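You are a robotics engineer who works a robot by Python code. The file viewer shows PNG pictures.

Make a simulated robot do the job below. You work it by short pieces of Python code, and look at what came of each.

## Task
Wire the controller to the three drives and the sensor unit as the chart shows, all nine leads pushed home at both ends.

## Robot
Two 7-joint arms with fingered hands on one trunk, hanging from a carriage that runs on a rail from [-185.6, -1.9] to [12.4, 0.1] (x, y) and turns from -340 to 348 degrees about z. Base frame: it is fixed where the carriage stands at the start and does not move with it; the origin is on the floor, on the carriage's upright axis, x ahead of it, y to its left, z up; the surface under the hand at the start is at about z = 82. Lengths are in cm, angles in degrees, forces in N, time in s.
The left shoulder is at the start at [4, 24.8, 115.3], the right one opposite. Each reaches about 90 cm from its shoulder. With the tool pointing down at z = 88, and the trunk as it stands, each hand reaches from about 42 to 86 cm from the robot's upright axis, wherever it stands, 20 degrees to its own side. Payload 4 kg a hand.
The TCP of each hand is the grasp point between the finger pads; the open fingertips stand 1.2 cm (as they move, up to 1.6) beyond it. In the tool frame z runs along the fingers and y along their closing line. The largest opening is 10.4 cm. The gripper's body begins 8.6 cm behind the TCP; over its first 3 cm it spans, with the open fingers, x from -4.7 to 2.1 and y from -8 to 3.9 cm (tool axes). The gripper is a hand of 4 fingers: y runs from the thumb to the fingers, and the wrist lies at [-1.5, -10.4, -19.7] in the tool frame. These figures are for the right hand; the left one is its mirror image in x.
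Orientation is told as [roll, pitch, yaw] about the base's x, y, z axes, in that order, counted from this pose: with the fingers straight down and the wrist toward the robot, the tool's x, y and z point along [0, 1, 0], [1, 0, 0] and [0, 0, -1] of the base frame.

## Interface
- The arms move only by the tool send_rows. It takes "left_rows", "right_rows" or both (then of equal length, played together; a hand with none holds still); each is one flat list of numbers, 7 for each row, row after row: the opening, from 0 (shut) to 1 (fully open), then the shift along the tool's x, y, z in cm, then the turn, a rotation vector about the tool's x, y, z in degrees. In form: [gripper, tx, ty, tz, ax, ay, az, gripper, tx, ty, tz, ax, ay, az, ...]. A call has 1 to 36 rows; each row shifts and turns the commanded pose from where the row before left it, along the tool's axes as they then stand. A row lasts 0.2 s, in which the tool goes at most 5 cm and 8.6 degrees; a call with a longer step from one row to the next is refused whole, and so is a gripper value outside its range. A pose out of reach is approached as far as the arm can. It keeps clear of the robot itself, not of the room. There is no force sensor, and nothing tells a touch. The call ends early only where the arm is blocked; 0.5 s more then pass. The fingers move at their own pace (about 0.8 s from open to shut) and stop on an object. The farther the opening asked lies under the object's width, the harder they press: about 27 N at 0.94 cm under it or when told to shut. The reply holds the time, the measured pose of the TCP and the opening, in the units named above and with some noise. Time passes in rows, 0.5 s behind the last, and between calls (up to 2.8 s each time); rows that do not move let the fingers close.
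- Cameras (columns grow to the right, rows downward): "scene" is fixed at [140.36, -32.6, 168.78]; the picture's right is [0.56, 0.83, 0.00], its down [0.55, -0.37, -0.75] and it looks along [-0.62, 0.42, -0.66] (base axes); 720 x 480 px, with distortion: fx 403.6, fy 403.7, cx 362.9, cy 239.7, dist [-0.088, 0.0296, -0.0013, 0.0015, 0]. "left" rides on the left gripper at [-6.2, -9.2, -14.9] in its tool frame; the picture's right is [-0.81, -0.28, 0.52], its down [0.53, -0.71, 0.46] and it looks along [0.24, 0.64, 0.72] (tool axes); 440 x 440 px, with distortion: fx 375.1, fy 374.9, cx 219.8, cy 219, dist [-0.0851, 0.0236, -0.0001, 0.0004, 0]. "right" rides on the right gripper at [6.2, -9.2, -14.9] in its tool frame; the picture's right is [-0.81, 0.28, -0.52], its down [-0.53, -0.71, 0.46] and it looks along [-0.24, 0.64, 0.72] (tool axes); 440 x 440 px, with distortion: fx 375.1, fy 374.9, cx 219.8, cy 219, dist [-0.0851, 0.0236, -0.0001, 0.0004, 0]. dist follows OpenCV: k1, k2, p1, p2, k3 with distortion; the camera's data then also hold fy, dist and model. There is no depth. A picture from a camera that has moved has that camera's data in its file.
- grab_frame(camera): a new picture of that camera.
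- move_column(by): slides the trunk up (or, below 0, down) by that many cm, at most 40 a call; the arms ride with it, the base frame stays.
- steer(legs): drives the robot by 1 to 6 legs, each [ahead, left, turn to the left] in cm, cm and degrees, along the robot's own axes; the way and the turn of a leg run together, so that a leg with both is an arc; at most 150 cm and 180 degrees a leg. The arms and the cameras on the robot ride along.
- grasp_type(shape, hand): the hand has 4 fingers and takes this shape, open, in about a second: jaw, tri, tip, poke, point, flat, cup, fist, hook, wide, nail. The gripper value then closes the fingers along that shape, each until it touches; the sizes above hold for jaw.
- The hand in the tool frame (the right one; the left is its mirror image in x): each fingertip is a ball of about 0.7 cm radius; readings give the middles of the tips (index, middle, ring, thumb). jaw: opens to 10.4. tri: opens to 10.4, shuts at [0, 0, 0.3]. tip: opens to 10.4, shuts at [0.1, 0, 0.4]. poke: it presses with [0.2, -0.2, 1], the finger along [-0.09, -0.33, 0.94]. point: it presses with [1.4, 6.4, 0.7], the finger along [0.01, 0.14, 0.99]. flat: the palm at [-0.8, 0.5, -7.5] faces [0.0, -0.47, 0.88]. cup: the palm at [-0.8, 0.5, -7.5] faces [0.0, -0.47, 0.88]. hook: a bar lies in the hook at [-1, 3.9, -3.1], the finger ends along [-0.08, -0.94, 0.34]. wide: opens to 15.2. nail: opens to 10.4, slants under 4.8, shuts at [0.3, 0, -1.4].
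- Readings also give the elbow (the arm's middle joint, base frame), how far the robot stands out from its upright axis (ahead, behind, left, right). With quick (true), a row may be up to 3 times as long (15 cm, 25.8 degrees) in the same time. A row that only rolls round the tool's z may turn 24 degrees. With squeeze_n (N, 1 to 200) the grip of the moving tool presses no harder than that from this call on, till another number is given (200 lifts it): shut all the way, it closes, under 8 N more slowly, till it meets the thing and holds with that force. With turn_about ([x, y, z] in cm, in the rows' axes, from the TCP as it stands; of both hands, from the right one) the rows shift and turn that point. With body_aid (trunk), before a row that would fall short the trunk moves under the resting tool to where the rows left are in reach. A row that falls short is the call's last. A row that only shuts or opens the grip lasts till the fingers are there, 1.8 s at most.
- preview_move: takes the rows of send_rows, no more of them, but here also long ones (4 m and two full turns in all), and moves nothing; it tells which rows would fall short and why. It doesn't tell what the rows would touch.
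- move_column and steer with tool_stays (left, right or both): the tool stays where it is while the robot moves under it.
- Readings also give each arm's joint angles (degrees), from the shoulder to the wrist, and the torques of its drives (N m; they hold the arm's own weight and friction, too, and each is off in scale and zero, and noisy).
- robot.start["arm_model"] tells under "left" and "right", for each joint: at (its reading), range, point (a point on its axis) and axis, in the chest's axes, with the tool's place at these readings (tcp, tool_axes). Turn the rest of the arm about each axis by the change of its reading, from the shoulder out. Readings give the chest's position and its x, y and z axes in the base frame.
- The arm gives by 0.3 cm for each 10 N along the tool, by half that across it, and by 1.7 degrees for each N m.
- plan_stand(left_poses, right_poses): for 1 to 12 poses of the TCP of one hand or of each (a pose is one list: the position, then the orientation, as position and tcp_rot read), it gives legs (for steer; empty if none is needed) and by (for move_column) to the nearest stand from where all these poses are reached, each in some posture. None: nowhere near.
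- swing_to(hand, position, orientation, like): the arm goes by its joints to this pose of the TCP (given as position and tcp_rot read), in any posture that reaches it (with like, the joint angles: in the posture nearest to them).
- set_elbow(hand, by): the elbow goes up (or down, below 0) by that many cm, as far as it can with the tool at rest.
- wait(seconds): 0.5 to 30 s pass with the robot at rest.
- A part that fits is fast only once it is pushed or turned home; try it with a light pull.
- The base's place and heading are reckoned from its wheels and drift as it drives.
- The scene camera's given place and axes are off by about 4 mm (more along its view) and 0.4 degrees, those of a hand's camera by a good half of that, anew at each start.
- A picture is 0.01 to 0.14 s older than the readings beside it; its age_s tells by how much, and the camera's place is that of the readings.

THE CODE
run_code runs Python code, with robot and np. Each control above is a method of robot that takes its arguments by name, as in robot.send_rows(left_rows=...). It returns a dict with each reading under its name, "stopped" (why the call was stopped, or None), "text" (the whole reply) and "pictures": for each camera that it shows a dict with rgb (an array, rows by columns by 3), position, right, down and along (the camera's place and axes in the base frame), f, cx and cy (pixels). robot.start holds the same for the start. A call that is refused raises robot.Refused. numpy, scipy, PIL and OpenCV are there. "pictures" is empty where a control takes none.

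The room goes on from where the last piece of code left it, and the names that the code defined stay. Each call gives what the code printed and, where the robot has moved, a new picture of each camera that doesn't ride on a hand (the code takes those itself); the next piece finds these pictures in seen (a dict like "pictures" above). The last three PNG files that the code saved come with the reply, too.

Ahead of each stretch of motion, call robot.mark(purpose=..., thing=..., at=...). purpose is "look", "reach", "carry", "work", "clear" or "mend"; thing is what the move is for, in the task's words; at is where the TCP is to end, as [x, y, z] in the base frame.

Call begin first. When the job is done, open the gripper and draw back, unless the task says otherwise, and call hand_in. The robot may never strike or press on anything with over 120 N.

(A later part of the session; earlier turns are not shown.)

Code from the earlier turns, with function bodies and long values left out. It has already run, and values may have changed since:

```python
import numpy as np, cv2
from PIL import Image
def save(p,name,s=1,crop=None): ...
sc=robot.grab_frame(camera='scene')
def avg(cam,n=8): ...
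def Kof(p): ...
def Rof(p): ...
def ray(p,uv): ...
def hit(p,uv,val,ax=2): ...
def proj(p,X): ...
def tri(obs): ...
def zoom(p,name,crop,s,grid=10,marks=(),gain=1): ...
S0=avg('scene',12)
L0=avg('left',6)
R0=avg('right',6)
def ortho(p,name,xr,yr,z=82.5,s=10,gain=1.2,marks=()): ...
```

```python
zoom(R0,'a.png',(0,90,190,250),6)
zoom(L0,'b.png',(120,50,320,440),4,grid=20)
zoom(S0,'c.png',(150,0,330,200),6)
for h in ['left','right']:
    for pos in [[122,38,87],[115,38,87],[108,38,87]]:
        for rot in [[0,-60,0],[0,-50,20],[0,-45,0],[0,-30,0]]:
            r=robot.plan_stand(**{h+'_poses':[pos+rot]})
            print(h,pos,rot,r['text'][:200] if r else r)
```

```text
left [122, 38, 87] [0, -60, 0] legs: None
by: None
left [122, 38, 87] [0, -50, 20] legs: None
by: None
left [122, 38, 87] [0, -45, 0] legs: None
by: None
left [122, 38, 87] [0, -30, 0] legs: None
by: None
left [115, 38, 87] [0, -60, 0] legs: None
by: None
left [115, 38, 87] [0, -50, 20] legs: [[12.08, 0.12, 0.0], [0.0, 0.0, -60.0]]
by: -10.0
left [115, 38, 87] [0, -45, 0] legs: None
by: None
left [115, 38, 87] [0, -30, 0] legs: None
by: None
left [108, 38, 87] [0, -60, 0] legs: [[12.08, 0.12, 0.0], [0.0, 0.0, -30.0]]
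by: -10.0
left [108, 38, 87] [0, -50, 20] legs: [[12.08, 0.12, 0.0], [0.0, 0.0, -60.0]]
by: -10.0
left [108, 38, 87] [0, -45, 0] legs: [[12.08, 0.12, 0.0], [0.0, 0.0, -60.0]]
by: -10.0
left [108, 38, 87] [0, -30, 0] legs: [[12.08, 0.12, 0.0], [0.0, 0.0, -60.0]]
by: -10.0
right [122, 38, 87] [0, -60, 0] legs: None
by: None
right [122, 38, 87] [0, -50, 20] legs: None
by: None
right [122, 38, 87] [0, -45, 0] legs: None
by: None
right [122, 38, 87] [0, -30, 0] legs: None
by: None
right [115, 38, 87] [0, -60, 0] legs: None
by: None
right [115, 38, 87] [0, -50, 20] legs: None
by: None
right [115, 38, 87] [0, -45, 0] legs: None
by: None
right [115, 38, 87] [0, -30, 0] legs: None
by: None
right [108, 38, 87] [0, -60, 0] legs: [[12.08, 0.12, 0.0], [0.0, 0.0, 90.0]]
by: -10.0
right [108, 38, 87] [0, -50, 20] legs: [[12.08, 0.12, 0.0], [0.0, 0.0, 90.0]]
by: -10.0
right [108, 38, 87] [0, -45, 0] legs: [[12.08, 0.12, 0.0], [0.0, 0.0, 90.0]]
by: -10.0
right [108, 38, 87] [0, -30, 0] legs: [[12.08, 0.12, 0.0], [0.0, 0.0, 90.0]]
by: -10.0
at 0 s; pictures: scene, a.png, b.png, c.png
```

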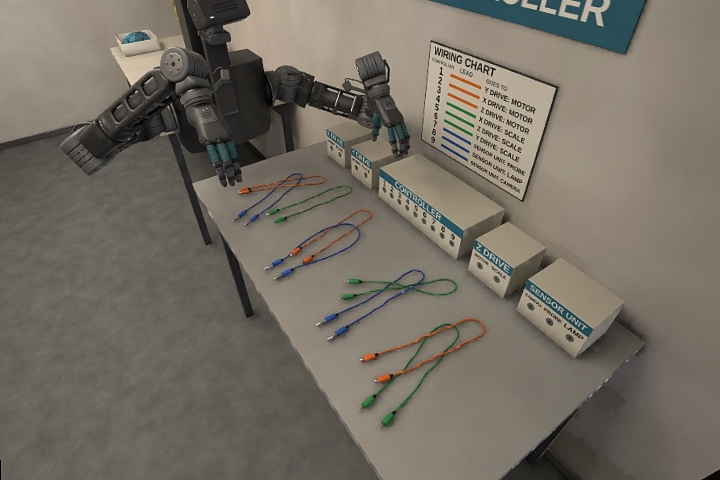

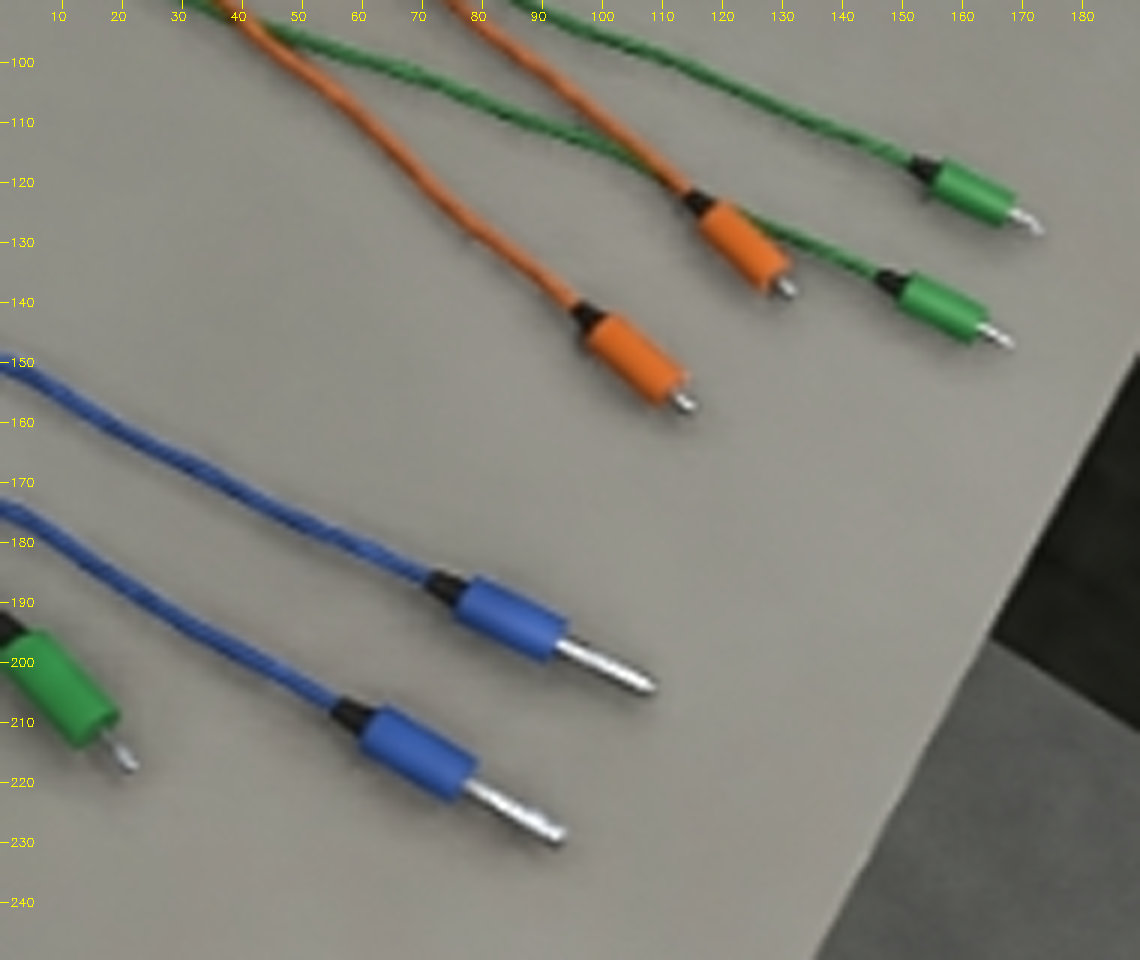

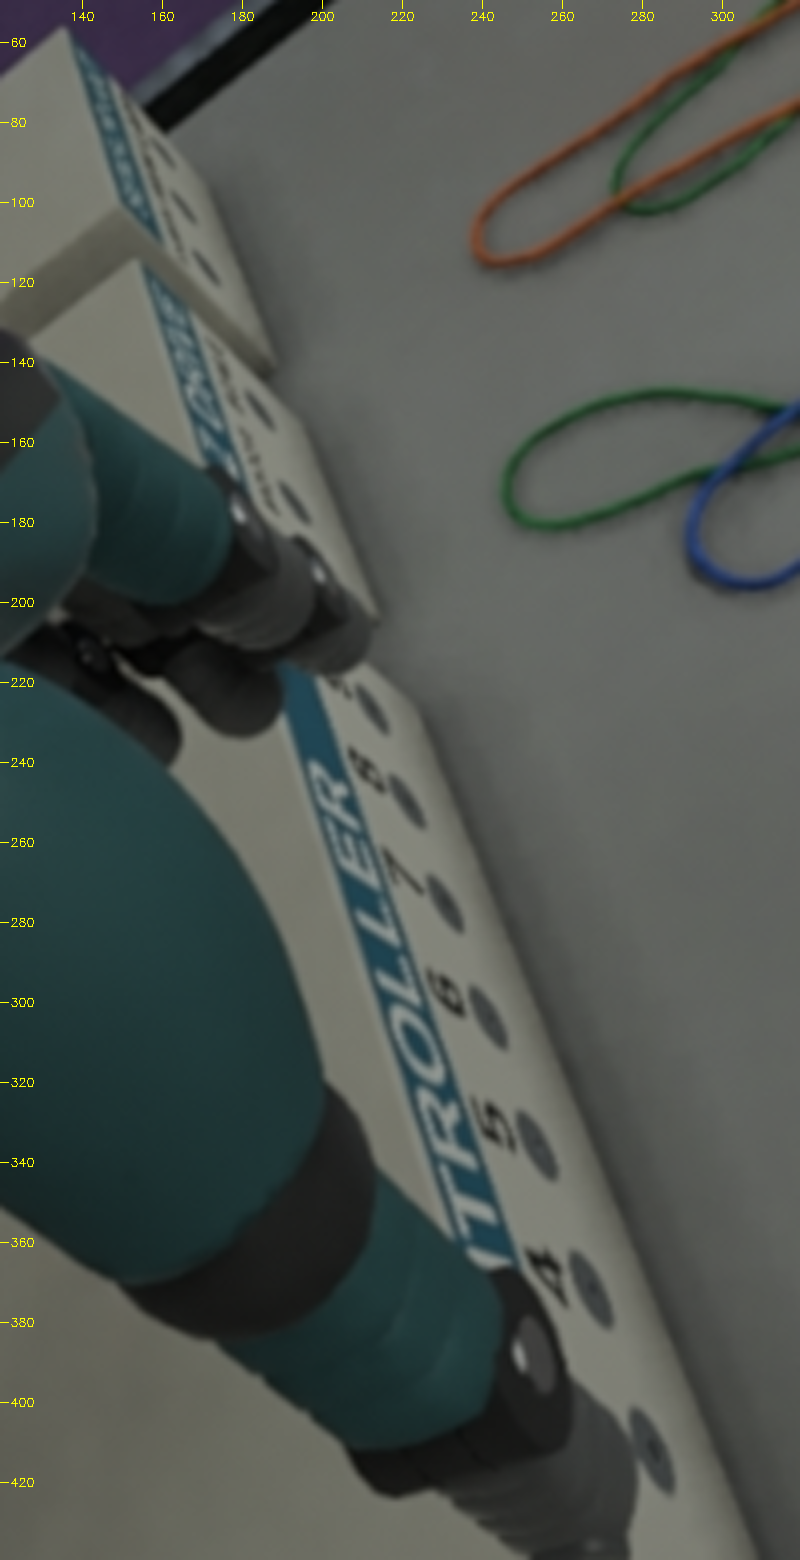

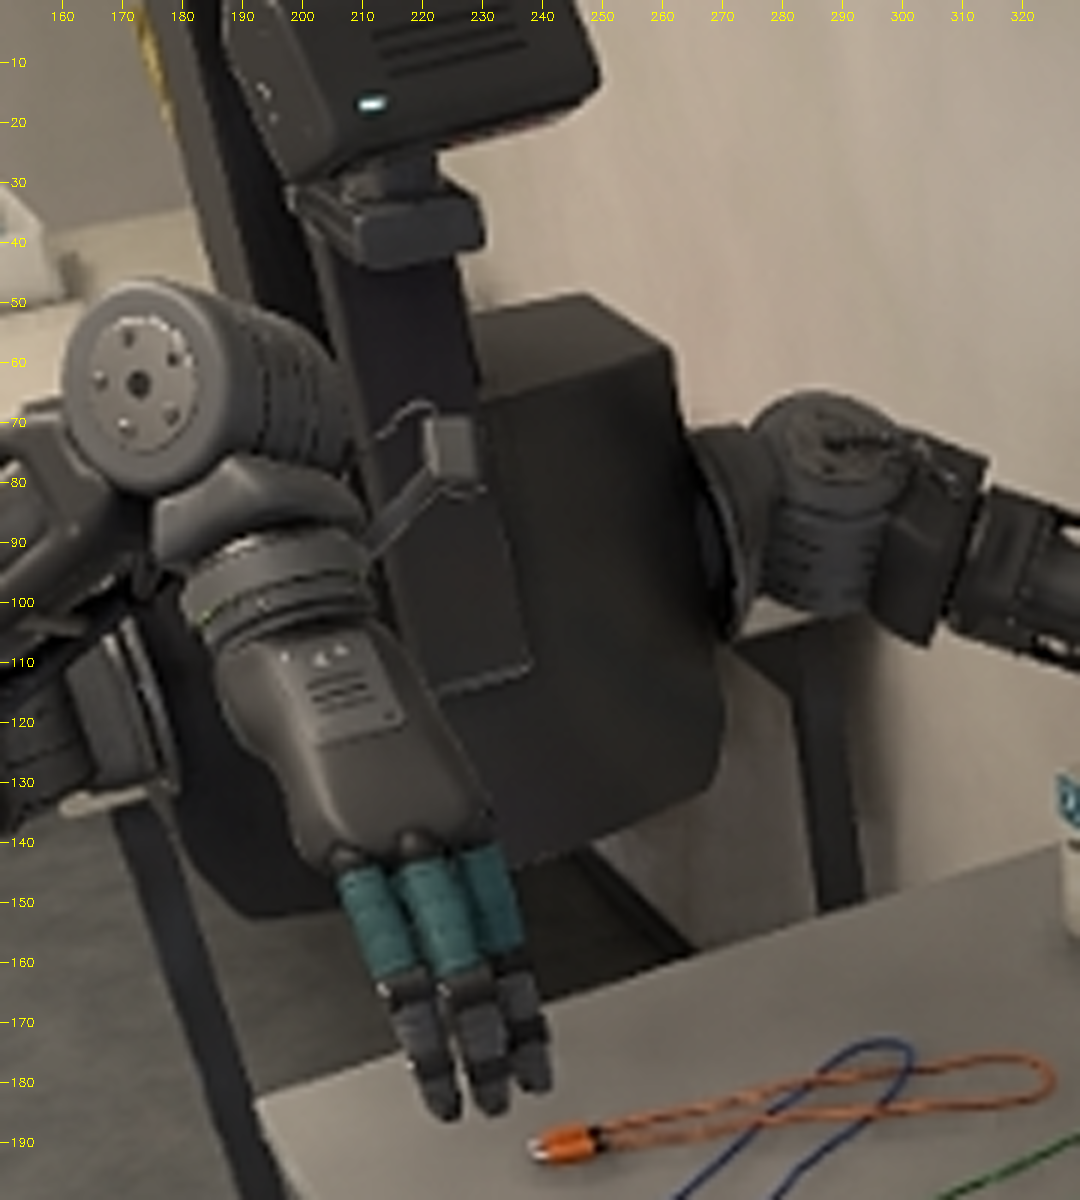

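```python
def uz(X,Y,x0,y0,s): return np.array([x0+(X+.5)/s-.5,y0+(Y+.5)/s-.5])
a=[(152,346),(215,426),(387,584),(473,709),(380,850),(497,955)]
b=[(419,753),(512,619),(636,359),(744,246),(944,308),(974,193)]
for p,q in zip(a,b): print(tri([(S0,uz(*p,305,260,6)),(R0,uz(*q,0,90,6))]))
def darkc(p,uv,r=5):
    g=cv2.cvtColor(p['rgb'],cv2.COLOR_RGB2GRAY).astype(float)
    uv=np.array(uv,float)
    for it in range(3):
        u,v=np.round(uv).astype(int)
        yy,xx=np.mgrid[v-r-1:v+r+2,u-r-1:u+r+2]; w=g[yy,xx]
        d=np.hypot(xx-uv[0],yy-uv[1]); bg=np.percentile(w[(d>r-1.5)&(d<=r+.5)],60)
        ww=np.clip((bg-w)/bg-0.1,0,0.25)*(d<=r)
        uv=np.array([(ww*xx).sum(),(ww*yy).sum()])/ww.sum()
    return uv
names=['XM','XS','YM','YS']+['C%d'%i for i in range(1,10)]+['ZM','ZS','CAM','PRO','LAM']
sp=[uz(*p,310,110,7) for p in [(151,267),(210,313),(325,403),(391,455),(520,558),(572,599),(625,641),(679,685),(737,731),(797,778),(860,828),(926,880),(992,934)]]+[uz(*p,455,215,7) for p in [(174,354),(291,450),(530,641),(662,748),(803,860)]]
SP=dict(zip(names,sp))
LP={k:uz(*p,120,50,4) for k,p in dict(C3=(652,1449),C4=(591,1290),C5=(537,1145),C6=(488,1018),C7=(446,905),C8=(407,801),C9=(373,711),ZM=(294,504),ZS=(259,410),CAM=(207,270),PRO=(184,208),LAM=(163,153)).items()}
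for k in names:
    print(k,hit(S0,SP[k],41.2,1), tri([(S0,SP[k]),(L0,LP[k])]) if k in LP else '')
print('trunk bottom', hit(S0,uz(250,918,150,0,6),4,0),hit(S0,uz(705,790,150,0,6),4,0),hit(S0,uz(250,918,150,0,6),8,0),hit(S0,uz(705,790,150,0,6),8,0))
print('top of boxes',hit(S0,uz(968,797,455,215,7),41.2,1),hit(S0,uz(413,373,455,215,7),41.2,1),hit(S0,uz(1073,838,310,110,7),41.2,1))
```

```text
(array([80.57, -3.27, 83.33]), [array([-1.3,  0.6]), array([-1.7, -1.8])])
(array([85.69, -3.15, 83.22]), [array([-1.2,  0.6]), array([-1.5, -1.6])])
(array([96.14, -1.43, 83.1 ]), [array([-1.3,  0.7]), array([-1.3, -1.6])])
(array([102.64,  -1.86,  83.13]), [array([-1.4,  0.8]), array([-1.2, -1.5])])
(array([105.41,  -8.17,  83.16]), [array([-1.5,  0.8]), array([-1.2, -1.5])])
(array([111.09,  -6.89,  83.12]), [array([-1.3,  0.7]), array([-1. , -1.2])])
XM [ 6.8 41.2 86.5] 
XS [13.6  41.2  86.54] 
YM [25.87 41.2  86.6 ] 
YS [32.39 41.2  86.62] 
C1 [44.19 41.2  86.58] 
C2 [48.63 41.2  86.6 ] 
C3 [52.99 41.2  86.61] (array([53.93, 40.06, 87.48]), [array([-0.8,  0.4]), array([-3. , -0.1])])
C4 [57.26 41.2  86.55] (array([58.14, 40.12, 87.4 ]), [array([-0.7,  0.4]), array([-2.5, -0.1])])
C5 [61.68 41.2  86.57] (array([62.46, 40.16, 87.36]), [array([-0.7,  0.4]), array([-2.4, -0. ])])
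C6 [66.06 41.2  86.61] (array([66.74, 40.23, 87.33]), [array([-0.7,  0.4]), array([-2.2,  0. ])])
C7 [70.48 41.2  86.63] (array([71.03, 40.3 , 87.24]), [array([-0.8,  0.5]), array([-2.2,  0. ])])
C8 [74.92 41.2  86.67] (array([75.41, 40.34, 87.23]), [array([-0.8,  0.5]), array([-2.1,  0. ])])
C9 [79.21 41.2  86.61] (array([79.65, 40.38, 87.16]), [array([-0.7,  0.5]), array([-1.8,  0. ])])
ZM [90.99 41.2  86.75] (array([91.29, 40.51, 87.2 ]), [array([-0.7,  0.5]), array([-1.4, -0. ])])
ZS [97.45 41.2  86.66] (array([97.74, 40.51, 87.18]), [array([-0.5,  0.4]), array([-1., -0.])])
CAM [109.44  41.2   86.73] (array([109.57,  40.67,  87.05]), [array([-0.6,  0.4]), array([-0.9, -0. ])])
PRO [115.51  41.2   86.71] (array([115.62,  40.68,  87.07]), [array([-0.5,  0.4]), array([-0.7, -0. ])])
LAM [121.56  41.2   86.79] (array([121.63,  40.73,  87.1 ]), [array([-0.5,  0.3]), array([-0.6, -0. ])])
trunk bottom [  4.   -13.24 100.31] [  4.    15.57 100.1 ] [  8.   -13.8  102.32] [  8.    14.16 102.11]
top of boxes [124.95  41.2   94.21] [101.32  41.2   94.25] [82.45 41.2  94.32]
at 0 s; pictures: none, as the robot has not moved
```

```python
from scipy.spatial.transform import Rotation as Ro
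from scipy.optimize import least_squares, minimize
AM=robot.start['arm_model']
B0=np.array([[0,1,0],[1,0,0],[0,0,-1.]]).T
def rot2R(r): return Ro.from_euler('xyz',r,degrees=True).as_matrix()@B0
def R2rot(R): return Ro.from_matrix(R@B0.T).as_euler('xyz',degrees=True)
def rod(a,t):
    x,y,z=a;c=np.cos(t);s=np.sin(t);C=1-c
    return np.array([[c+x*x*C,x*y*C-z*s,x*z*C+y*s],[y*x*C+z*s,c+y*y*C,y*z*C-x*s],[z*x*C-y*s,z*y*C+x*s,c+z*z*C]])
MD={}
for h in AM:
    m=AM[h]; ax=np.array(m['axis']); ax/=np.linalg.norm(ax,axis=1)[:,None]
    U,_,V=np.linalg.svd(np.array(m['tool_axes']).T)
    MD[h]=dict(q0=np.array(m['at']),lim=np.array(m['range']),pt=np.array(m['point']),ax=ax,tcp=np.array(m['tcp']),R=U@V)
def fkc(h,q):
    m=MD[h];R=np.eye(3);t=np.zeros(3);P=[];A=[]
    for i in range(7):
        P.append(R@m['pt'][i]+t);A.append(R@m['ax'][i])
        Ri=rod(m['ax'][i],np.radians(q[i]-m['q0'][i]))
        t=t+R@(m['pt'][i]-Ri@m['pt'][i]);R=R@Ri
    return R@m['tcp']+t,R@m['R'],np.array(P),np.array(A)
for h in ['left','right']:
    for e in [2,6,10,14,20,30,60,90,120,144]:
        q=MD[h]['q0'].copy();q[3]=e
        p,R,P,A=fkc(h,q);print(h,e,round(np.linalg.norm(P[5]-P[1]),2),end=' | ')
    print(); print('wrist in tool',R.T@(P[5]-p),'ax7',R.T@A[6], 'ax6', R.T@A[5])
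    print(fkc(h,np.zeros(7))[2:],fkc(h,np.zeros(7))[:2])
print(robot.start['text'])
```

```text
left 2 67.69 | left 6 67.82 | left 10 67.87 | left 14 67.84 | left 20 67.64 | left 30 66.89 | left 60 61.63 | left 90 52.18 | left 120 39.19 | left 144 26.86 | 
wrist in tool [  1.5  -10.45 -19.72] ax7 [-0.  -0.6 -0.8] ax6 [-0.87 -0.4   0.3 ]
(array([[  4.  ,  17.65,   0.  ],
       [  4.  ,  24.83,   0.  ],
       [  4.  ,  24.83,  -9.73],
       [  7.08,  24.83, -32.45],
       [  4.  ,  24.83, -43.69],
       [  4.  ,  24.83, -67.6 ],
       [  4.  ,  24.83, -73.09]]), array([[ 0., -1.,  0.],
       [ 1.,  0., -0.],
       [ 0., -0.,  1.],
       [-0., -1., -0.],
       [ 0., -0.,  1.],
       [ 0., -1., -0.],
       [ 0., -0.,  1.]])) (array([  0.47,  23.33, -89.63]), array([[-0. ,  0.8, -0.6],
       [ 1. ,  0. , -0. ],
       [ 0. , -0.6, -0.8]]))
right 2 67.69 | right 6 67.83 | right 10 67.88 | right 14 67.85 | right 20 67.64 | right 30 66.89 | right 60 61.64 | right 90 52.19 | right 120 39.21 | right 144 26.87 | 
wrist in tool [ -1.5  -10.44 -19.72] ax7 [-0.   0.6  0.8] ax6 [ 0.66 -0.6   0.45]
(array([[  4.  , -17.65,   0.  ],
       [  4.  , -24.83,   0.  ],
       [  4.01, -24.83,  -9.73],
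       [  7.08, -24.82, -32.44],
       [  3.99, -24.82, -43.69],
       [  3.99, -24.82, -67.6 ],
       [  3.99, -24.82, -73.1 ]]), array([[ 0., -1.,  0.],
       [-1.,  0.,  0.],
       [-0., -0., -1.],
       [-0., -1.,  0.],
       [-0., -0., -1.],
       [-0., -1.,  0.],
       [-0., -0., -1.]])) (array([  0.46, -23.32, -89.63]), array([[ 0. ,  0.8, -0.6],
       [ 1. , -0. ,  0. ],
       [-0. , -0.6, -0.8]]))
time: 0.0
left_position: [54.98, 31.96, 110.92]
left_tcp_rot: [0.0, 0.0, 0.0]
left_gripper_width: 10.37
left_shape: jaw
left_fingertips: [[-0.61, 5.86, 0.34], [1.08, 5.89, 0.35], [2.83, 6.03, 0.04], [0.02, -5.95, 0.19]]
left_joint angles: [57.7, 48.5, -21.9, 109.2, 54.2, -105.5, 29.9]
left_joint torques: [14.09, 3.68, 5.81, 1.82, -0.22, 0.53, -0.08]
left_elbow: [24.41, 48.27, 105.57]
right_position: [58.83, -15.14, 121.56]
right_tcp_rot: [0.0, 0.0, 0.0]
right_gripper_width: 10.36
right_shape: jaw
right_fingertips: [[0.61, 5.74, 0.35], [-1.07, 5.95, 0.39], [-2.88, 5.92, 0.01], [-0.05, -5.87, 0.24]]
right_joint angles: [101.1, 34.5, -63.6, 90.5, -111.4, 100.5, -131.0]
right_joint torques: [17.4, -1.4, 7.8, -1.23, -0.37, -0.49, 0.02]
right_elbow: [31.48, -40.75, 121.82]
trunk travel left (down, up): [-27.5, 48.8]
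robot x, y, heading: [0.01, 0.02, -0.1]
stands out: [66.3, 9.4, 56.6, 49.0]
chest position: [-0.03, 0.11, 115.29]
chest axes: [[1.0, 0.0, 0.0], [0.0, 1.0, 0.0], [0.0, 0.0, 1.0]]
at 0 s; pictures: none, as the robot has not moved
```

```python
def stretch_pose(h,G,zs,up=1):
    # hand in line with the stretched arm; fingers on top (up=1)
    G=np.array(G,float);c=np.array([12.4,0.1]);u=(G[:2]-c)/np.linalg.norm(G[:2]-c)
    S=np.r_[c+25.15*u,zs];d=(G-S);L=np.linalg.norm(d);d/=L
    dt=np.array([1.5 if h=='right' else -1.5,10.44,19.72]);dt/=np.linalg.norm(dt)
    R=Ro.align_vectors([d,[0,0,up]],[dt,[0,1,0]],weights=[1e4,1])[0].as_matrix()
    return R,L
for x in [115.5,118,119,120,121,121.6,123]:
  for y in [35,38]:
    R,L=stretch_pose('right',[x,y,87],100)
    r=robot.plan_stand(right_poses=[[x,y,87]+list(R2rot(R))])
    print(x,y,round(L,1),R2rot(R),r['legs'],r['by'])
print(R)
```

```text
115.5 35 84.7 [ -4.35 -53.35  18.7 ] [[12.08, 0.12, 0.0], [0.0, 0.0, 90.0]] -10.0
115.5 38 85.7 [ -4.35 -53.45  20.18] None None
118 35 87.0 [ -4.35 -53.59  18.29] None None
118 38 88.0 [ -4.35 -53.68  19.74] None None
119 35 88.0 [ -4.35 -53.68  18.13] None None
119 38 88.9 [ -4.35 -53.77  19.57] None None
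120 35 88.9 [ -4.35 -53.77  17.97] None None
120 38 89.9 [ -4.35 -53.86  19.4 ] None None
121 35 89.9 [ -4.35 -53.86  17.82] None None
121 38 90.8 [ -4.35 -53.94  19.24] None None
121.6 35 90.4 [ -4.35 -53.91  17.72] None None
121.6 38 91.4 [ -4.35 -53.99  19.14] None None
123 35 91.8 [ -4.35 -54.03  17.51] None None
123 38 92.7 [ -4.35 -54.11  18.92] None None
[[-0.27  0.55  0.79]
 [ 0.96  0.19  0.19]
 [-0.04  0.81 -0.58]]
at 0 s; pictures: scene
```

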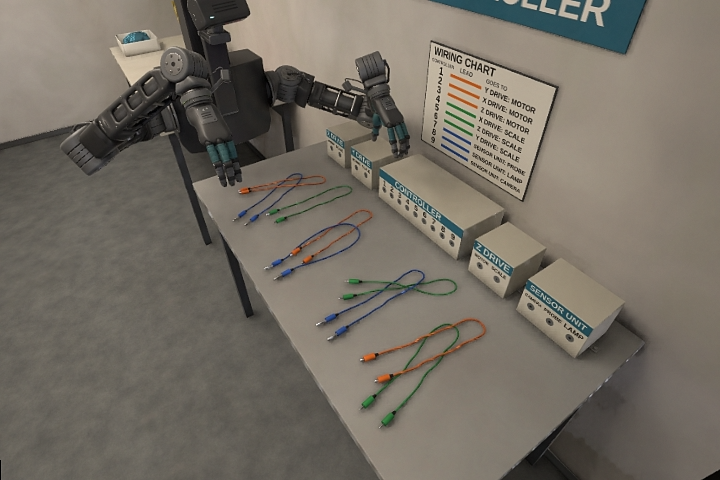

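```python
ST=dict(robot.start)
def cur(h): return np.array(ST[h+'_position'],float),rot2R(ST[h+'_tcp_rot'])
def row(p0,R0_,p1,R1,g): return [float(g)]+list(map(float,R0_.T@(np.array(p1)-p0)))+list(map(float,Ro.from_matrix(R0_.T@R1).as_rotvec(degrees=True)))
h='right';p0,Rc=cur(h)
S=np.array([-0.03,0.11,115.29])+[4,-24.83,0]
az=np.radians(-81);d=np.array([np.cos(az),np.sin(az),-0.135]);d/=np.linalg.norm(d)
dt=np.array([1.5,10.44,19.72]);dt/=np.linalg.norm(dt)
R=Ro.align_vectors([d,[0,0,1]],[dt,[0,1,0]],weights=[1e4,1])[0].as_matrix()
rows=row(p0,Rc,S+d*75,R,1);pp=S+d*75
Ls=[80,84,86,87,88,88.5,89,89.3,89.6,89.9,90.1,90.3,90.6,91,92]
for L in Ls:
    rows+=row(pp,R,S+d*L,R,1);pp=S+d*L
r=robot.preview_move(right_rows=rows);print(r['text']);print(r.keys())
```

```text
right hand would fall short: row 1, 2, 3, 4, 5, 6, 7, 8, 9, 10, 11, 12, 13, 14, 15, 16 (row 1: joint 5 at its end (1 is at the shoulder); short by 22.4 cm and 23.0 degrees; no clear posture reaches the last pose from here; with body_aid the robot looks for a place from which the rows are in reach)
right fingertips at the last pose, as now bent (base frame): [[19.3, -118.2, 107.5], [17.6, -118.5, 107.6], [15.9, -118.3, 108.0], [17.6, -111.5, 98.1]]
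dict_keys(['stopped', 'text', 'right hand would fall short', 'right fingertips at the last pose, as now bent (base frame)', 'pictures'])
at 0 s; pictures: scene
```

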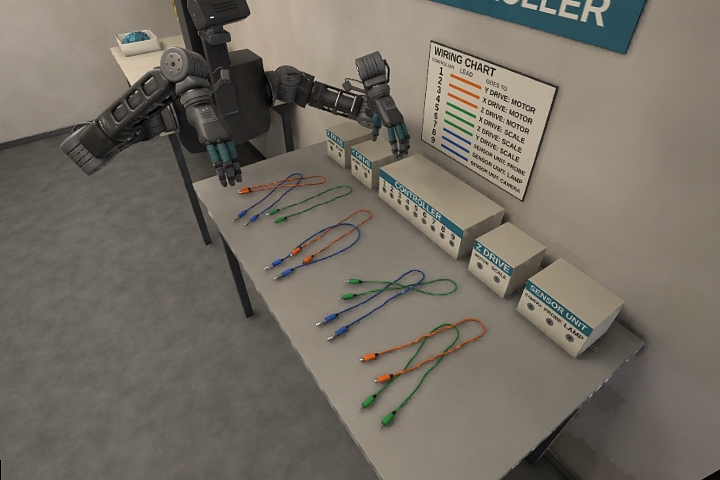

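```python
for h,sg in [('left',1),('right',-1)]:
  for azd in [0,40,81]:
    p0,Rc=cur(h)
    S=np.array([-0.03,0.11,115.29])+[4,sg*24.83,0]
    az=np.radians(sg*azd);d=np.array([np.cos(az),np.sin(az),-0.135]);d/=np.linalg.norm(d)
    dt=np.array([-sg*1.5,10.44,19.72]);dt/=np.linalg.norm(dt)
    R=Ro.align_vectors([d,[0,0,1]],[dt,[0,1,0]],weights=[1e4,1])[0].as_matrix()
    rows=row(p0,Rc,S+d*75,R,1);pp=S+d*75
    Ls=[80,84,86,87,88,88.5,89,89.3,89.6,89.9,90.1,90.3,90.6,91,92]
    for L in Ls:
        rows+=row(pp,R,S+d*L,R,1);pp=S+d*L
    r=robot.preview_move(**{h+'_rows':rows});print(azd,r['text'].split('\n')[0])
```

```text
0 left hand would fall short: row 14, 15, 16 (row 14: the arm is stretched; short by 0.4 cm and 0.0 degrees; no clear posture reaches the last pose from here; with body_aid the robot looks for a place from which the rows are in reach)
40 left hand would fall short: row 14, 15, 16 (row 14: the arm is stretched; short by 0.4 cm and 0.0 degrees; no clear posture reaches the last pose from here; with body_aid the robot looks for a place from which the rows are in reach)
81 left hand would fall short: row 14, 15, 16 (row 14: the arm is stretched; short by 0.5 cm and 0.0 degrees; no clear posture reaches the last pose from here; with body_aid the robot looks for a place from which the rows are in reach)
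0 right hand would fall short: row 1, 2, 3, 4, 5, 6, 7, 8, 9, 10, 11, 12, 13, 14, 15, 16 (row 1: joint 5 at its end (1 is at the shoulder); short by 6.3 cm and 13.0 degrees; no clear posture reaches the last pose from here; with body_aid the robot looks for a place from which the rows are in reach)
40 right hand would fall short: row 1, 2, 3, 4, 5, 6, 7, 8, 9, 10, 11, 12, 13, 14, 15, 16 (row 1: joint 5 at its end (1 is at the shoulder); short by 13.9 cm and 16.0 degrees; no clear posture reaches the last pose from here; with body_aid the robot looks for a place from which the rows are in reach)
81 right hand would fall short: row 1, 2, 3, 4, 5, 6, 7, 8, 9, 10, 11, 12, 13, 14, 15, 16 (row 1: joint 5 at its end (1 is at the shoulder); short by 22.4 cm and 23.0 degrees; no clear posture reaches the last pose from here; with body_aid the robot looks for a place from which the rows are in reach)
at 0 s; pictures: scene
```

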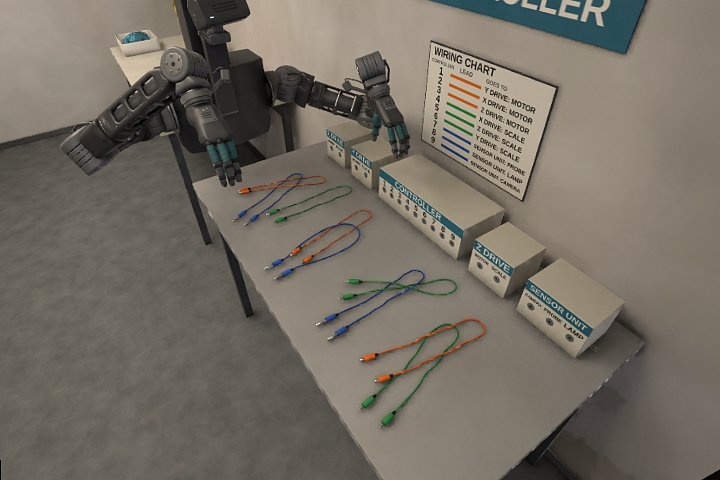

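```python
def Rx(t): return rod((1,0,0),np.radians(t))
def Ry(t): return rod((0,1,0),np.radians(t))
def Rz(t): return rod((0,0,1),np.radians(t))
LIM=MD['left']['lim']
RT0={h:fkc(h,np.zeros(7))[1] for h in MD}
WT={'left':np.array([1.5,-10.445,-19.72]),'right':np.array([-1.5,-10.445,-19.72])}
SG={'left':1,'right':-1}
UA=np.array([3.08,0,-32.45]);FA=np.array([-3.085,0,-35.155])
_q4=np.linspace(10.45,150,1400);_L=np.array([np.linalg.norm(UA+Ry(-t)@FA) for t in _q4])
PSI=np.arange(-180,180,5.)
def wrap(a): return (a+180)%360-180
def ikall(h,p,R,stand):
    # returns q[4,len(PSI),7], elbow (base frame), for all swivels; stand=(x,y,heading,z)
    s=SG[h];Rb=Rz(stand[2]);c=np.array([stand[0],stand[1],stand[3]])
    Rl=Rb.T@R;W=Rb.T@(np.array(p)+R@WT[h]-c)-np.array([4,s*24.83,0]);L=np.linalg.norm(W)
    if L>_L[0] or L<_L[-1]: return None
    q4=np.interp(-L,-_L,_q4);w0=UA+Ry(-q4)@FA;w0/=np.linalg.norm(w0)
    e0=UA-(UA@w0)*w0;e0/=np.linalg.norm(e0);F0=np.c_[w0,e0,np.cross(w0,e0)]
    w=W/L;ref=np.array([-0.3,0,-1.]);ref=np.array([-1,0,-.35]) if False else ref
    a=ref-(ref@w)*w;a/=np.linalg.norm(a);b=np.cross(w,a)*s
    ps=np.radians(PSI);e=np.cos(ps)[:,None]*a+np.sin(ps)[:,None]*b
    F=np.stack([np.tile(w,(len(ps),1)),e,np.cross(w,e)],2);Rs=F@F0.T
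    a1=np.arctan2(Rs[:,0,2],Rs[:,2,2]);a2=np.arcsin(np.clip(-Rs[:,1,2],-1,1));a3=np.arctan2(Rs[:,1,0],Rs[:,1,1])
    sh=np.degrees(np.c_[-a1,s*a2,s*a3]);sh2=np.c_[wrap(sh[:,0]+180),wrap(180-sh[:,1]),wrap(sh[:,2]+180)]
    M=np.transpose(Rs@Ry(-q4),(0,2,1))@(Rl@RT0[h].T)
    b2=np.arccos(np.clip(M[:,2,2],-1,1));b1=np.arctan2(M[:,1,2],M[:,0,2]);b3=np.arctan2(M[:,2,1],-M[:,2,0])
    wr=np.degrees(np.c_[s*b1,-b2,s*b3]);wr2=np.c_[wrap(wr[:,0]+180),-wr[:,1],wrap(wr[:,2]+180)]
    Q=np.array([np.c_[x,np.full(len(ps),q4),y] for x in (sh,sh2) for y in (wr,wr2)])
    E=((Rs@UA)+np.array([4,s*24.83,0]))@Rb.T+c
    return Q,E
def margin(Q): return np.minimum(Q-LIM[:,0],LIM[:,1]-Q).min(-1)
def fkb(h,q,stand):
    p,R,P,A=fkc(h,q);Rb=Rz(stand[2]);c=np.array([stand[0],stand[1],stand[3]])
    return Rb@p+c,Rb@R,P@Rb.T+c
st0=(0,0.1,0,115.29)
for h in MD:
    p,R=cur(h);Q,E=ikall(h,p,R,st0);d=np.abs(Q-MD[h]['q0']).max(-1);i=np.unravel_index(d.argmin(),d.shape);print(h,i,PSI[i[1]],Q[i],E[i[1]])
def graspR(h,a,th,roll=0):
    # a: plug direction (unit, base); hand leans back by th over the cable; roll about the plug axis
    a=np.array(a,float);a/=np.linalg.norm(a);dn=np.array([0,0,-1.]);dn-=(dn@a)*a;dn/=np.linalg.norm(dn)
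    t=np.radians(th);z=np.cos(t)*dn+np.sin(t)*a;x=(np.cos(t)*a-np.sin(t)*dn)*(1 if h=='right' else -1)
    return rod(a,np.radians(roll))@np.c_[x,np.cross(z,x),z]
print(R2rot(graspR('right',[0,1,0],30)),R2rot(graspR('right',[0,-1,0],30)))
PL={'OA1':(9.3,.5,-100),'OA2':(11.2,.3,-103),'BA1':(23.2,-5.5,-63),'BA2':(28.2,-3,-67),'GA1':(28.6,4.2,-88),'GA2':(34.2,4.2,-88),
'OB1':(51.6,1.5,-75),'OB2':(56.8,2.8,-78),'BB1':(52.9,-5.7,-85),'BB2':(58.4,-5,-85),'GB1':(72.6,9.8,-128),'GB2':(76.5,5.2,-108),
'BC1':(80.2,-2.6,-90),'BC2':(85.4,-2.5,-85),'OC1':(95.9,-.8,-100),'OC2':(102.5,-1.2,-103),'GC1':(105.2,-7.6,-80),'GC2':(110.9,-6.3,-78)}
SX=dict(zip(names,[7.5,14.2,26.5,33,44.8,49.2,53.5,57.9,62.2,66.6,70.9,75.3,79.6,91.3,97.7,109.6,115.6,121.6]))
def dirv(a): return np.array([np.cos(np.radians(a)),np.sin(np.radians(a)),0])
def rng(h,p,R,st):
    r=ikall(h,p,R,st)
    if r is None: return 'far'
    Q,E=r;o=''
    for k in range(2):
        m=margin(Q[k]);m[E[:,2]<92]=-99;m[E[:,1]>52]=-99;i=m.argmax()
        o+=' %s m%3d psi%4d J5 %4d J6 %4d J7 %4d |'%('-+'[k],m[i],PSI[i],*Q[k,i,4:])
    return o
for st in [(12.4,.1,90,130),(-15,0,60,130)]:
    print(st)
    for k,v in PL.items(): print(k,rng('right',[v[0],v[1],83.5],graspR('right',dirv(v[2]),30),st))
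    for k,v in SX.items(): print(k,rng('right',[v,38.5,87],graspR('right',[0,1,0],30),st))
```

```text
left (np.int64(0), np.int64(45)) 45.0 [  58.95   50.2   -23.97  109.35   55.94 -104.22   31.04] [ 24.07  49.06 106.49]
right (np.int64(1), np.int64(52)) 80.0 [ 102.87   35.37  -66.18   90.35 -109.67   98.86 -130.67] [ 31.11 -41.22 122.76]
[30.  0.  0.] [ 30.   0. 180.]
(12.4, 0.1, 90, 130)
OA1  - m 14 psi -20 J5   26 J6  -79 J7  -46 | + m 14 psi  -5 J5 -149 J6   73 J7  144 |
OA2  - m 12 psi -15 J5   29 J6  -75 J7  -44 | + m 12 psi -15 J5 -150 J6   75 J7  135 |
BA1  - m  9 psi -10 J5   25 J6 -104 J7  -78 | + m  9 psi -10 J5 -154 J6  104 J7  101 |
BA2  - m  8 psi  10 J5   37 J6 -104 J7  -78 | + m  8 psi  10 J5 -142 J6  104 J7  101 |
GA1  - m 10 psi  15 J5   48 J6 -103 J7  -70 | + m 10 psi  15 J5 -131 J6  103 J7  109 |
GA2  - m 11 psi  30 J5   57 J6 -103 J7  -73 | + m 11 psi  30 J5 -122 J6  103 J7  106 |
OB1  - m 13 psi 135 J5  115 J6  -45 J7 -100 | + m 13 psi 135 J5  -64 J6   45 J7   79 |
OB2  - m 17 psi-100 J5  -92 J6  -83 J7  154 | + m 18 psi-105 J5   83 J6   79 J7  -24 |
BB1  - m 23 psi 160 J5  140 J6  -30 J7 -124 | + m 24 psi 160 J5  -39 J6   30 J7   55 |
BB2  - m 21 psi -85 J5  -85 J6  -91 J7  148 | + m 21 psi 165 J5  -27 J6   37 J7   42 |
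GB1  - m 17 psi  70 J5  105 J6  -97 J7  -91 | + m 17 psi  70 J5  -74 J6   97 J7   88 |
GB2  - m 14 psi  85 J5  105 J6 -100 J7 -112 | + m 14 psi  85 J5  -74 J6  100 J7   67 |
BC1  - m 11 psi 155 J5  152 J6  -76 J7 -148 | + m 18 psi-100 J5   73 J6   94 J7  -10 |
BC2  - m 22 psi 125 J5  121 J6  -92 J7 -148 | + m 30 psi 155 J5  -29 J6   84 J7   24 |
OC1 far
OC2 far
GC1 far
GC2 far
XM  - m  8 psi 115 J5   63 J6 -106 J7 -151 | + m  8 psi 115 J5 -116 J6  106 J7   28 |
XS  - m 15 psi 125 J5   67 J6  -99 J7 -144 | + m 15 psi 125 J5 -112 J6   99 J7   35 |
YM  - m 18 psi  -5 J5  -59 J6  -94 J7  120 | + m 18 psi  -5 J5  120 J6   94 J7  -59 |
YS  - m 22 psi   0 J5  -52 J6  -91 J7  117 | + m 22 psi   0 J5  127 J6   91 J7  -62 |
C1  - m 16 psi  -5 J5  -43 J6  -75 J7  102 | + m 16 psi  -5 J5  136 J6   75 J7  -77 |
C2  - m 16 psi  -5 J5  -38 J6  -70 J7   95 | + m 16 psi  -5 J5  141 J6   70 J7  -84 |
C3  - m 17 psi   0 J5  -30 J6  -69 J7   93 | + m 15 psi  -5 J5  148 J6   67 J7  -90 |
C4  - m 19 psi   0 J5  -24 J6  -66 J7   86 | + m 10 psi -10 J5  153 J6   62 J7 -101 |
C5  - m 22 psi   5 J5  -17 J6  -65 J7   84 | + m  4 psi -20 J5  159 J6   58 J7 -117 |
C6  - m 25 psi   5 J5  -12 J6  -63 J7   78 | + m  0 psi -35 J5  164 J6   54 J7 -138 |
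C7  - m 30 psi  10 J5   -6 J6  -61 J7   77 | + m -3 psi -55 J5  167 J6   52 J7 -163 |
C8  - m 36 psi  15 J5    0 J6  -59 J7   77 | + m -4 psi -80 J5  168 J6   50 J7  169 |
C9  - m 42 psi  20 J5    4 J6  -57 J7   77 | + m -2 psi  95 J5 -166 J6   47 J7  -33 |
ZM  - m 55 psi  20 J5   16 J6  -49 J7   64 | + m 10 psi  80 J5 -153 J6   35 J7  -65 |
ZS  - m 59 psi  10 J5   19 J6  -44 J7   49 | + m 26 psi  95 J5 -137 J6   22 J7  -68 |
CAM far
PRO far
LAM far
(-15, 0, 60, 130)
OA1  - m 21 psi  55 J5   75 J6  -93 J7  -61 | + m 21 psi  55 J5 -104 J6   93 J7  118 |
OA2  - m 22 psi  60 J5   79 J6  -89 J7  -61 | + m 22 psi  60 J5 -100 J6   89 J7  118 |
BA1  - m 25 psi  95 J5   85 J6  -89 J7  -91 | + m 25 psi  95 J5  -94 J6   89 J7   88 |
BA2  - m 31 psi 105 J5   97 J6  -83 J7  -97 | + m 31 psi 105 J5  -82 J6   83 J7   82 |
GA1  - m 35 psi 105 J5  113 J6  -79 J7  -90 | + m 35 psi 105 J5  -66 J6   79 J7   89 |
GA2  - m 30 psi 105 J5  113 J6  -84 J7  -98 | + m 30 psi 105 J5  -66 J6   84 J7   81 |
OB1  - m 20 psi 120 J5  116 J6  -94 J7 -133 | + m 24 psi-115 J5   54 J6   90 J7    1 |
OB2 far
BB1  - m 21 psi 120 J5  118 J6  -93 J7 -134 | + m 23 psi-115 J5   57 J6   91 J7    1 |
BB2 far
GB1 far
GB2 far
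BC1 far
BC2 far
OC1 far
OC2 far
GC1 far
GC2 far
XM  - m 23 psi  15 J5  -42 J6  -89 J7  113 | + m 23 psi  15 J5  137 J6   89 J7  -66 |
XS  - m 28 psi  20 J5  -35 J6  -86 J7  110 | + m 23 psi  10 J5  138 J6   81 J7  -75 |
YM  - m 36 psi  25 J5  -23 J6  -78 J7  103 | + m 18 psi   0 J5  145 J6   68 J7  -93 |
YS  - m 41 psi  30 J5  -15 J6  -73 J7  101 | + m 13 psi  -5 J5  150 J6   63 J7 -104 |
C1  - m 51 psi  65 J5    7 J6  -63 J7  118 | + m 10 psi 120 J5 -153 J6   51 J7  -19 |
C2  - m 57 psi  65 J5   11 J6  -57 J7  114 | + m 11 psi 120 J5 -152 J6   45 J7  -23 |
C3  - m 62 psi  65 J5   14 J6  -52 J7  109 | + m 14 psi 120 J5 -149 J6   39 J7  -28 |
C4  - m 65 psi  60 J5   17 J6  -47 J7  100 | + m 18 psi 120 J5 -144 J6   33 J7  -35 |
C5  - m 54 psi  40 J5   14 J6  -44 J7   81 | + m 26 psi 115 J5 -137 J6   28 J7  -49 |
C6  - m 38 psi  -5 J5   -3 J6  -39 J7   50 | + m 38 psi 105 J5 -125 J6   24 J7  -73 |
C7 far
C8 far
C9 far
ZM far
ZS far
CAM far
PRO far
LAM far
at 0 s; pictures: none, as the robot has not moved
```

```python
for uv in [(110,48),(128,84),(181,37),(272,106),(286,103)]: print(uv,hit(S0,uv,82),hit(S0,uv,90))
print('chart', [tri([(S0,np.array([421.2,139.])),(L0,np.array([48.5,365.]))])], hit(S0,(421.2,139),62,1),hit(S0,(522.5,200.5),62,1))
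for i in range(3):
    q=robot.grab_frame(camera='right')['pictures']['right'];print(q['position'],q['along'],q['age_s'])
CMD={}
def upd(r,reset=()):
    global LAST
    LAST=r
    for k,v in r.items():
        if k not in('pictures',): ST[k]=v
    for h in reset: CMD[h]=cur(h)
    if r.get('stopped'): print('STOPPED:',r['stopped'])
    return r
def stand():
    c=ST['chest position'];a=np.array(ST['chest axes'])[0]
    return (c[0],c[1],np.degrees(np.arctan2(a[1],a[0])),c[2])
def show(h):
    print(h,'p',np.array(ST[h+'_position']),'rot',ST[h+'_tcp_rot'],'w',ST[h+'_gripper_width'],'q',ST[h+'_joint angles'],'elbow',ST[h+'_elbow'],'t',ST['time'])
robot.mark(purpose='reach',thing='green lead',at=[28.6,4.2,83.5])
upd(robot.move_column(by=17),['left','right'])
r=upd(robot.grasp_type(shape='tip',hand='right'));print(r['text'])
save(avg('right',3),'a.png',2)
```

```text
(110, 48) [-241.92  -15.57   82.  ] [-206.68  -17.14   90.  ]
(128, 84) [-144.88  -17.19   82.  ] [-118.59  -18.61   90.  ]
(181, 37) [-236.23   39.05   82.  ] [-201.51   32.44   90.  ]
(272, 106) [-58.29  42.51  82.  ] [-39.97  35.59  90.  ]
(286, 103) [-57.56  50.42  82.  ] [-39.32  42.76  90.  ]
chart [(array([ 56.9 ,  44.98, 110.73]), [array([-0.2,  0.4]), array([-2.2,  0.2])])] [38.69 62.   98.18] [85.89 62.   98.33]
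[ 49.51  -8.96 136.58] [ 0.64 -0.24 -0.72] 0.039
[ 49.51  -8.96 136.58] [ 0.64 -0.24 -0.72] 0.039
[ 49.51  -8.96 136.58] [ 0.64 -0.24 -0.72] 0.039
time: 3.5
left_position: [54.99, 31.97, 127.82]
left_tcp_rot: [0.0, 0.0, 0.0]
left_gripper_width: 10.37
left_shape: jaw
left_fingertips: [[-0.61, 5.86, 0.34], [1.08, 5.89, 0.35], [2.83, 6.03, 0.04], [0.02, -5.95, 0.19]]
left_joint angles: [57.8, 48.3, -21.7, 109.1, 54.1, -105.7, 29.7]
left_joint torques: [13.28, 3.2, 5.94, 2.13, -0.21, 0.49, -0.09]
left_elbow: [24.52, 48.32, 122.6]
right_position: [58.64, -15.0, 138.63]
right_tcp_rot: [0.0, 0.0, 0.0]
right_gripper_width: 9.84
right_shape: tip
right_fingertips: [[-0.02, 5.8, 0.15], [-0.9, -0.28, -4.48], [-2.55, -0.78, -5.0], [-0.05, -5.87, 0.24]]
right_joint angles: [101.1, 34.5, -63.5, 90.5, -111.4, 100.5, -131.0]
right_joint torques: [17.29, -1.5, 7.95, -1.25, -0.37, -0.48, 0.0]
right_elbow: [31.27, -41.28, 139.1]
trunk travel left (down, up): [-44.5, 31.8]
robot x, y, heading: [0.01, 0.02, -0.1]
stands out: [65.4, 9.4, 56.6, 49.0]
chest position: [0.06, 0.08, 132.19]
chest axes: [[1.0, 0.0, 0.0], [0.0, 1.0, 0.0], [0.0, 0.0, 1.0]]
at 4 s; pictures: scene, a.png
```

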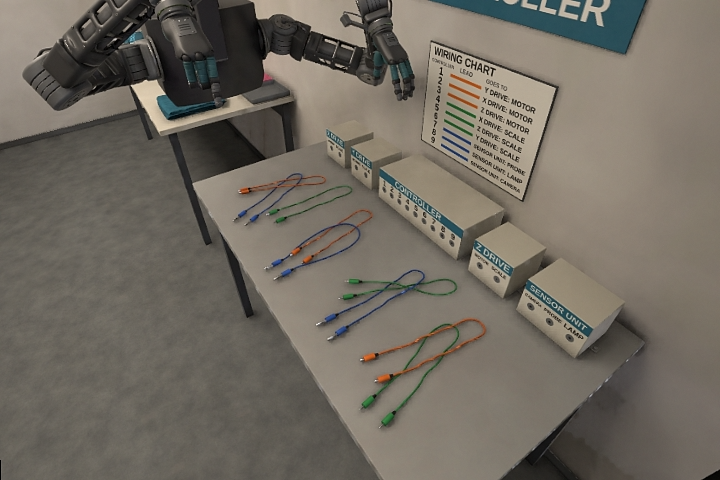

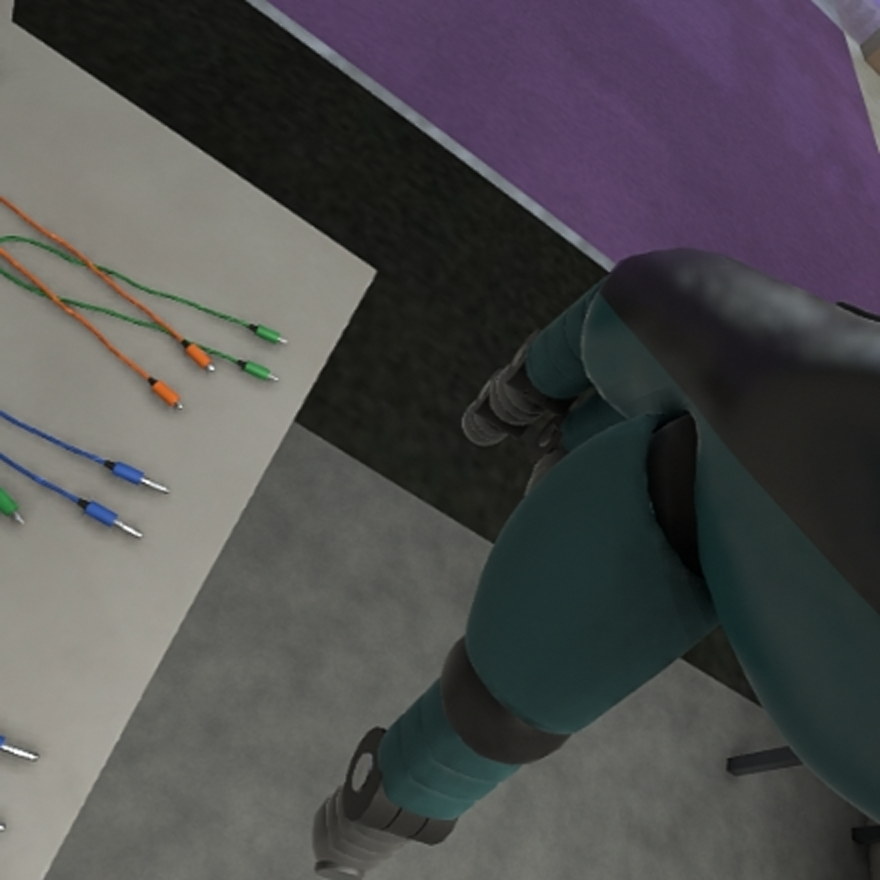

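```python
from scipy.spatial.transform import Slerp, RotationSpline
from scipy.interpolate import CubicSpline, PchipInterpolator
GR={'left':1.0,'right':1.0}
def path(h,wps,vl=4.0,va=7.5,ease=True,start=None,nmin=1):
    # wps: list of (p,R,g); smooth path through them, sampled to rows
    p0,R0_=start if start is not None else CMD[h]
    P=[np.array(p0,float)]+[np.array(w[0],float) for w in wps];Rs=[R0_]+[w[1] for w in wps]
    G=[GR[h]]
    for w in wps: G.append(G[-1] if w[2] is None else w[2])
    d=[max(np.linalg.norm(P[i+1]-P[i])/vl,np.degrees(Ro.from_matrix(Rs[i].T@Rs[i+1]).magnitude())/va,abs(G[i+1]-G[i])/0.25,1e-3) for i in range(len(wps))]
    T=np.r_[0,np.cumsum(d)]
    fp=PchipInterpolator(T,np.array(P)) if len(P)>2 else (lambda t:np.array([np.interp(t,T,np.array(P)[:,k]) for k in range(3)]).T)
    fr=Slerp(T,Ro.from_matrix(np.array(Rs)))
    tt=np.linspace(0,T[-1],400);pp=fp(tt);rr=fr(tt)
    ds=np.maximum(np.linalg.norm(np.diff(pp,axis=0),axis=1)/vl,np.degrees((rr[:-1].inv()*rr[1:]).magnitude())/va)
    ds=np.maximum(ds,np.abs(np.diff(np.interp(tt,T,G)))/0.25)+1e-9
    s=np.r_[0,np.cumsum(ds)]
    n=max(nmin,int(np.ceil(s[-1]+(1 if ease and s[-1]>1.5 else 0))))
    w=np.ones(n)
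    if ease and n>2: w[0]=w[-1]=.5
    ts=np.clip(np.interp(np.cumsum(w)/w.sum()*s[-1],s,tt),0,T[-1])
    return [(fp(np.array([t]))[0],fr(t).as_matrix(),float(np.interp(t,T,G))) for t in ts]
def torows(h,poses,start=None):
    p,R=start if start is not None else CMD[h];rows=[]
    for q,Rq,g in poses: rows+=row(p,R,q,Rq,min(1,max(0,g)));p,R=q,Rq
    return rows
def prev(h,poses):
    st=int(np.ceil(len(poses)/35));ps=poses[st-1::st]+([poses[-1]] if st>1 and len(poses)%st else [])
    r=robot.preview_move(**{h+'_rows':torows(h,ps)});t=r['text'].split('\n')[0];print('preview:',len(poses),t);return 'fall short' not in t or 'no row' in t
def send(h,poses,**kw):
    nch=int(np.ceil(len(poses)/36));m=int(np.ceil(len(poses)/nch))
    for i in range(0,len(poses),m):
        ch=poses[i:i+m]
        r=upd(robot.send_rows(**{h+'_rows':torows(h,ch)},**kw))
        CMD[h]=(np.array(ch[-1][0]),ch[-1][1]);GR[h]=ch[-1][2]
        p,R=cur(h);e=p-CMD[h][0];ea=Ro.from_matrix(R@CMD[h][1].T).as_rotvec(degrees=True)
        extra=[l for l in r['text'].split('\n') if not any(l.startswith(k) for k in('time','left_','right_','trunk travel','robot x','stands out','chest'))]
        if extra: print(extra)
        if r.get('stopped') or np.linalg.norm(e)>1.5 or np.linalg.norm(ea)>5:
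            print('OFF',e,ea);CMD[h]=cur(h);show(h);return False
    print('err',e,ea);show(h);return True
Rl=rot2R([0,-62,0]);pl=np.array([44,28,132.2-25])
print(stand(),rng('left',pl,Rl,stand()))
PLq=path('left',[(pl,Rl,0.5)]);prev('left',PLq)
Q,E=ikall('left',pl,Rl,stand())
for i in range(32,50,3): print(PSI[i],Q[0,i],E[i])
# right pre-pick pose as seen from the trunk
stB=(-12,-0.15,65,132.2)
pg=np.array([28.6,8,95]);Rg=graspR('right',dirv(-88),30)
Q,E=ikall('right',pg,Rg,stB)
for i in range(36,66,3): print(PSI[i],Q[0,i],E[i],margin(Q[0,i]))
```

```text
(0.06, 0.08, np.float64(0.0), 132.19)  - m  7 psi -10 J5   86 J6  -18 J7  -86 | + m  7 psi -10 J5  -93 J6   18 J7   93 |
preview: 10 left hand would fall short: row 6, 7, 8, 9, 10 (row 6: joint 4 at its end (1 is at the shoulder); short by 1.8 cm and 5.0 degrees; another posture of the arm reaches the last pose; with body_aid the robot looks for a place from which the rows are in reach)
-20.0 [-32.23 -22.34  17.13 136.47  84.11 -27.61 -88.47] [ -9.64  13.42 104.94]
-5.0 [-35.93  -8.45  11.7  136.47  88.55 -14.21 -86.06] [-12.38  20.76 104.35]
10.0 [ -38.28    5.69    7.21  136.47  124.47   -0.9  -115.33] [-13.52  28.51 104.98]
25.0 [-39.59  19.97   3.07 136.47 -89.16 -12.72 104.94] [-12.97  36.15 106.77]
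40.0 [-39.85  34.3   -1.24 136.47 -84.55 -26.13 107.15] [-10.78  43.14 109.61]
55.0 [-38.55  48.6   -6.54 136.47 -80.56 -39.45 110.35] [ -7.09  49.02 113.29]
0.0 [   0.12    5.31   17.02  112.18   32.87 -156.7  -100.59] [17.   -5.94 99.98] -41.698099121717945
15.0 [  -2.93   17.82    9.89  112.18   58.08 -148.06  -82.43] [ 22.27 -10.11 101.35] -33.0551037867279
30.0 [  -4.49   30.6     2.8   112.18   73.56 -137.1   -74.36] [ 27.66 -13.25 104.19] -22.100730714061427
45.0 [  -4.16   43.46   -5.14  112.18   84.6  -125.33  -71.35] [ 32.81 -15.15 108.29] -10.332575855128994
60.0 [  -0.57   56.11  -15.63  112.18   93.73 -113.35  -71.15] [ 37.36 -15.69 113.39] 1.6480693854748267
75.0 [  10.8    67.86  -33.47  112.18  102.25 -101.49  -72.89] [ 41.01 -14.82 119.12] 13.514528724005942
90.0 [ 44.35  75.87 -73.26 112.18 110.95 -90.   -76.32] [ 43.51 -12.61 125.11] 25.000609370900094
105.0 [  93.14   73.24 -128.23  112.18  120.48  -79.2   -81.54] [ 44.69  -9.19 130.94] 18.768278518731307
120.0 [ 114.42   62.93 -155.82  112.18  131.5   -69.49  -88.84] [ 44.47  -4.82 136.21] -8.820288437633565
135.0 [ 121.42   50.64 -169.45  112.18  144.62  -61.46  -98.63] [ 42.85   0.22 140.57] -22.448109126942228
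at 4 s; pictures: scene
```

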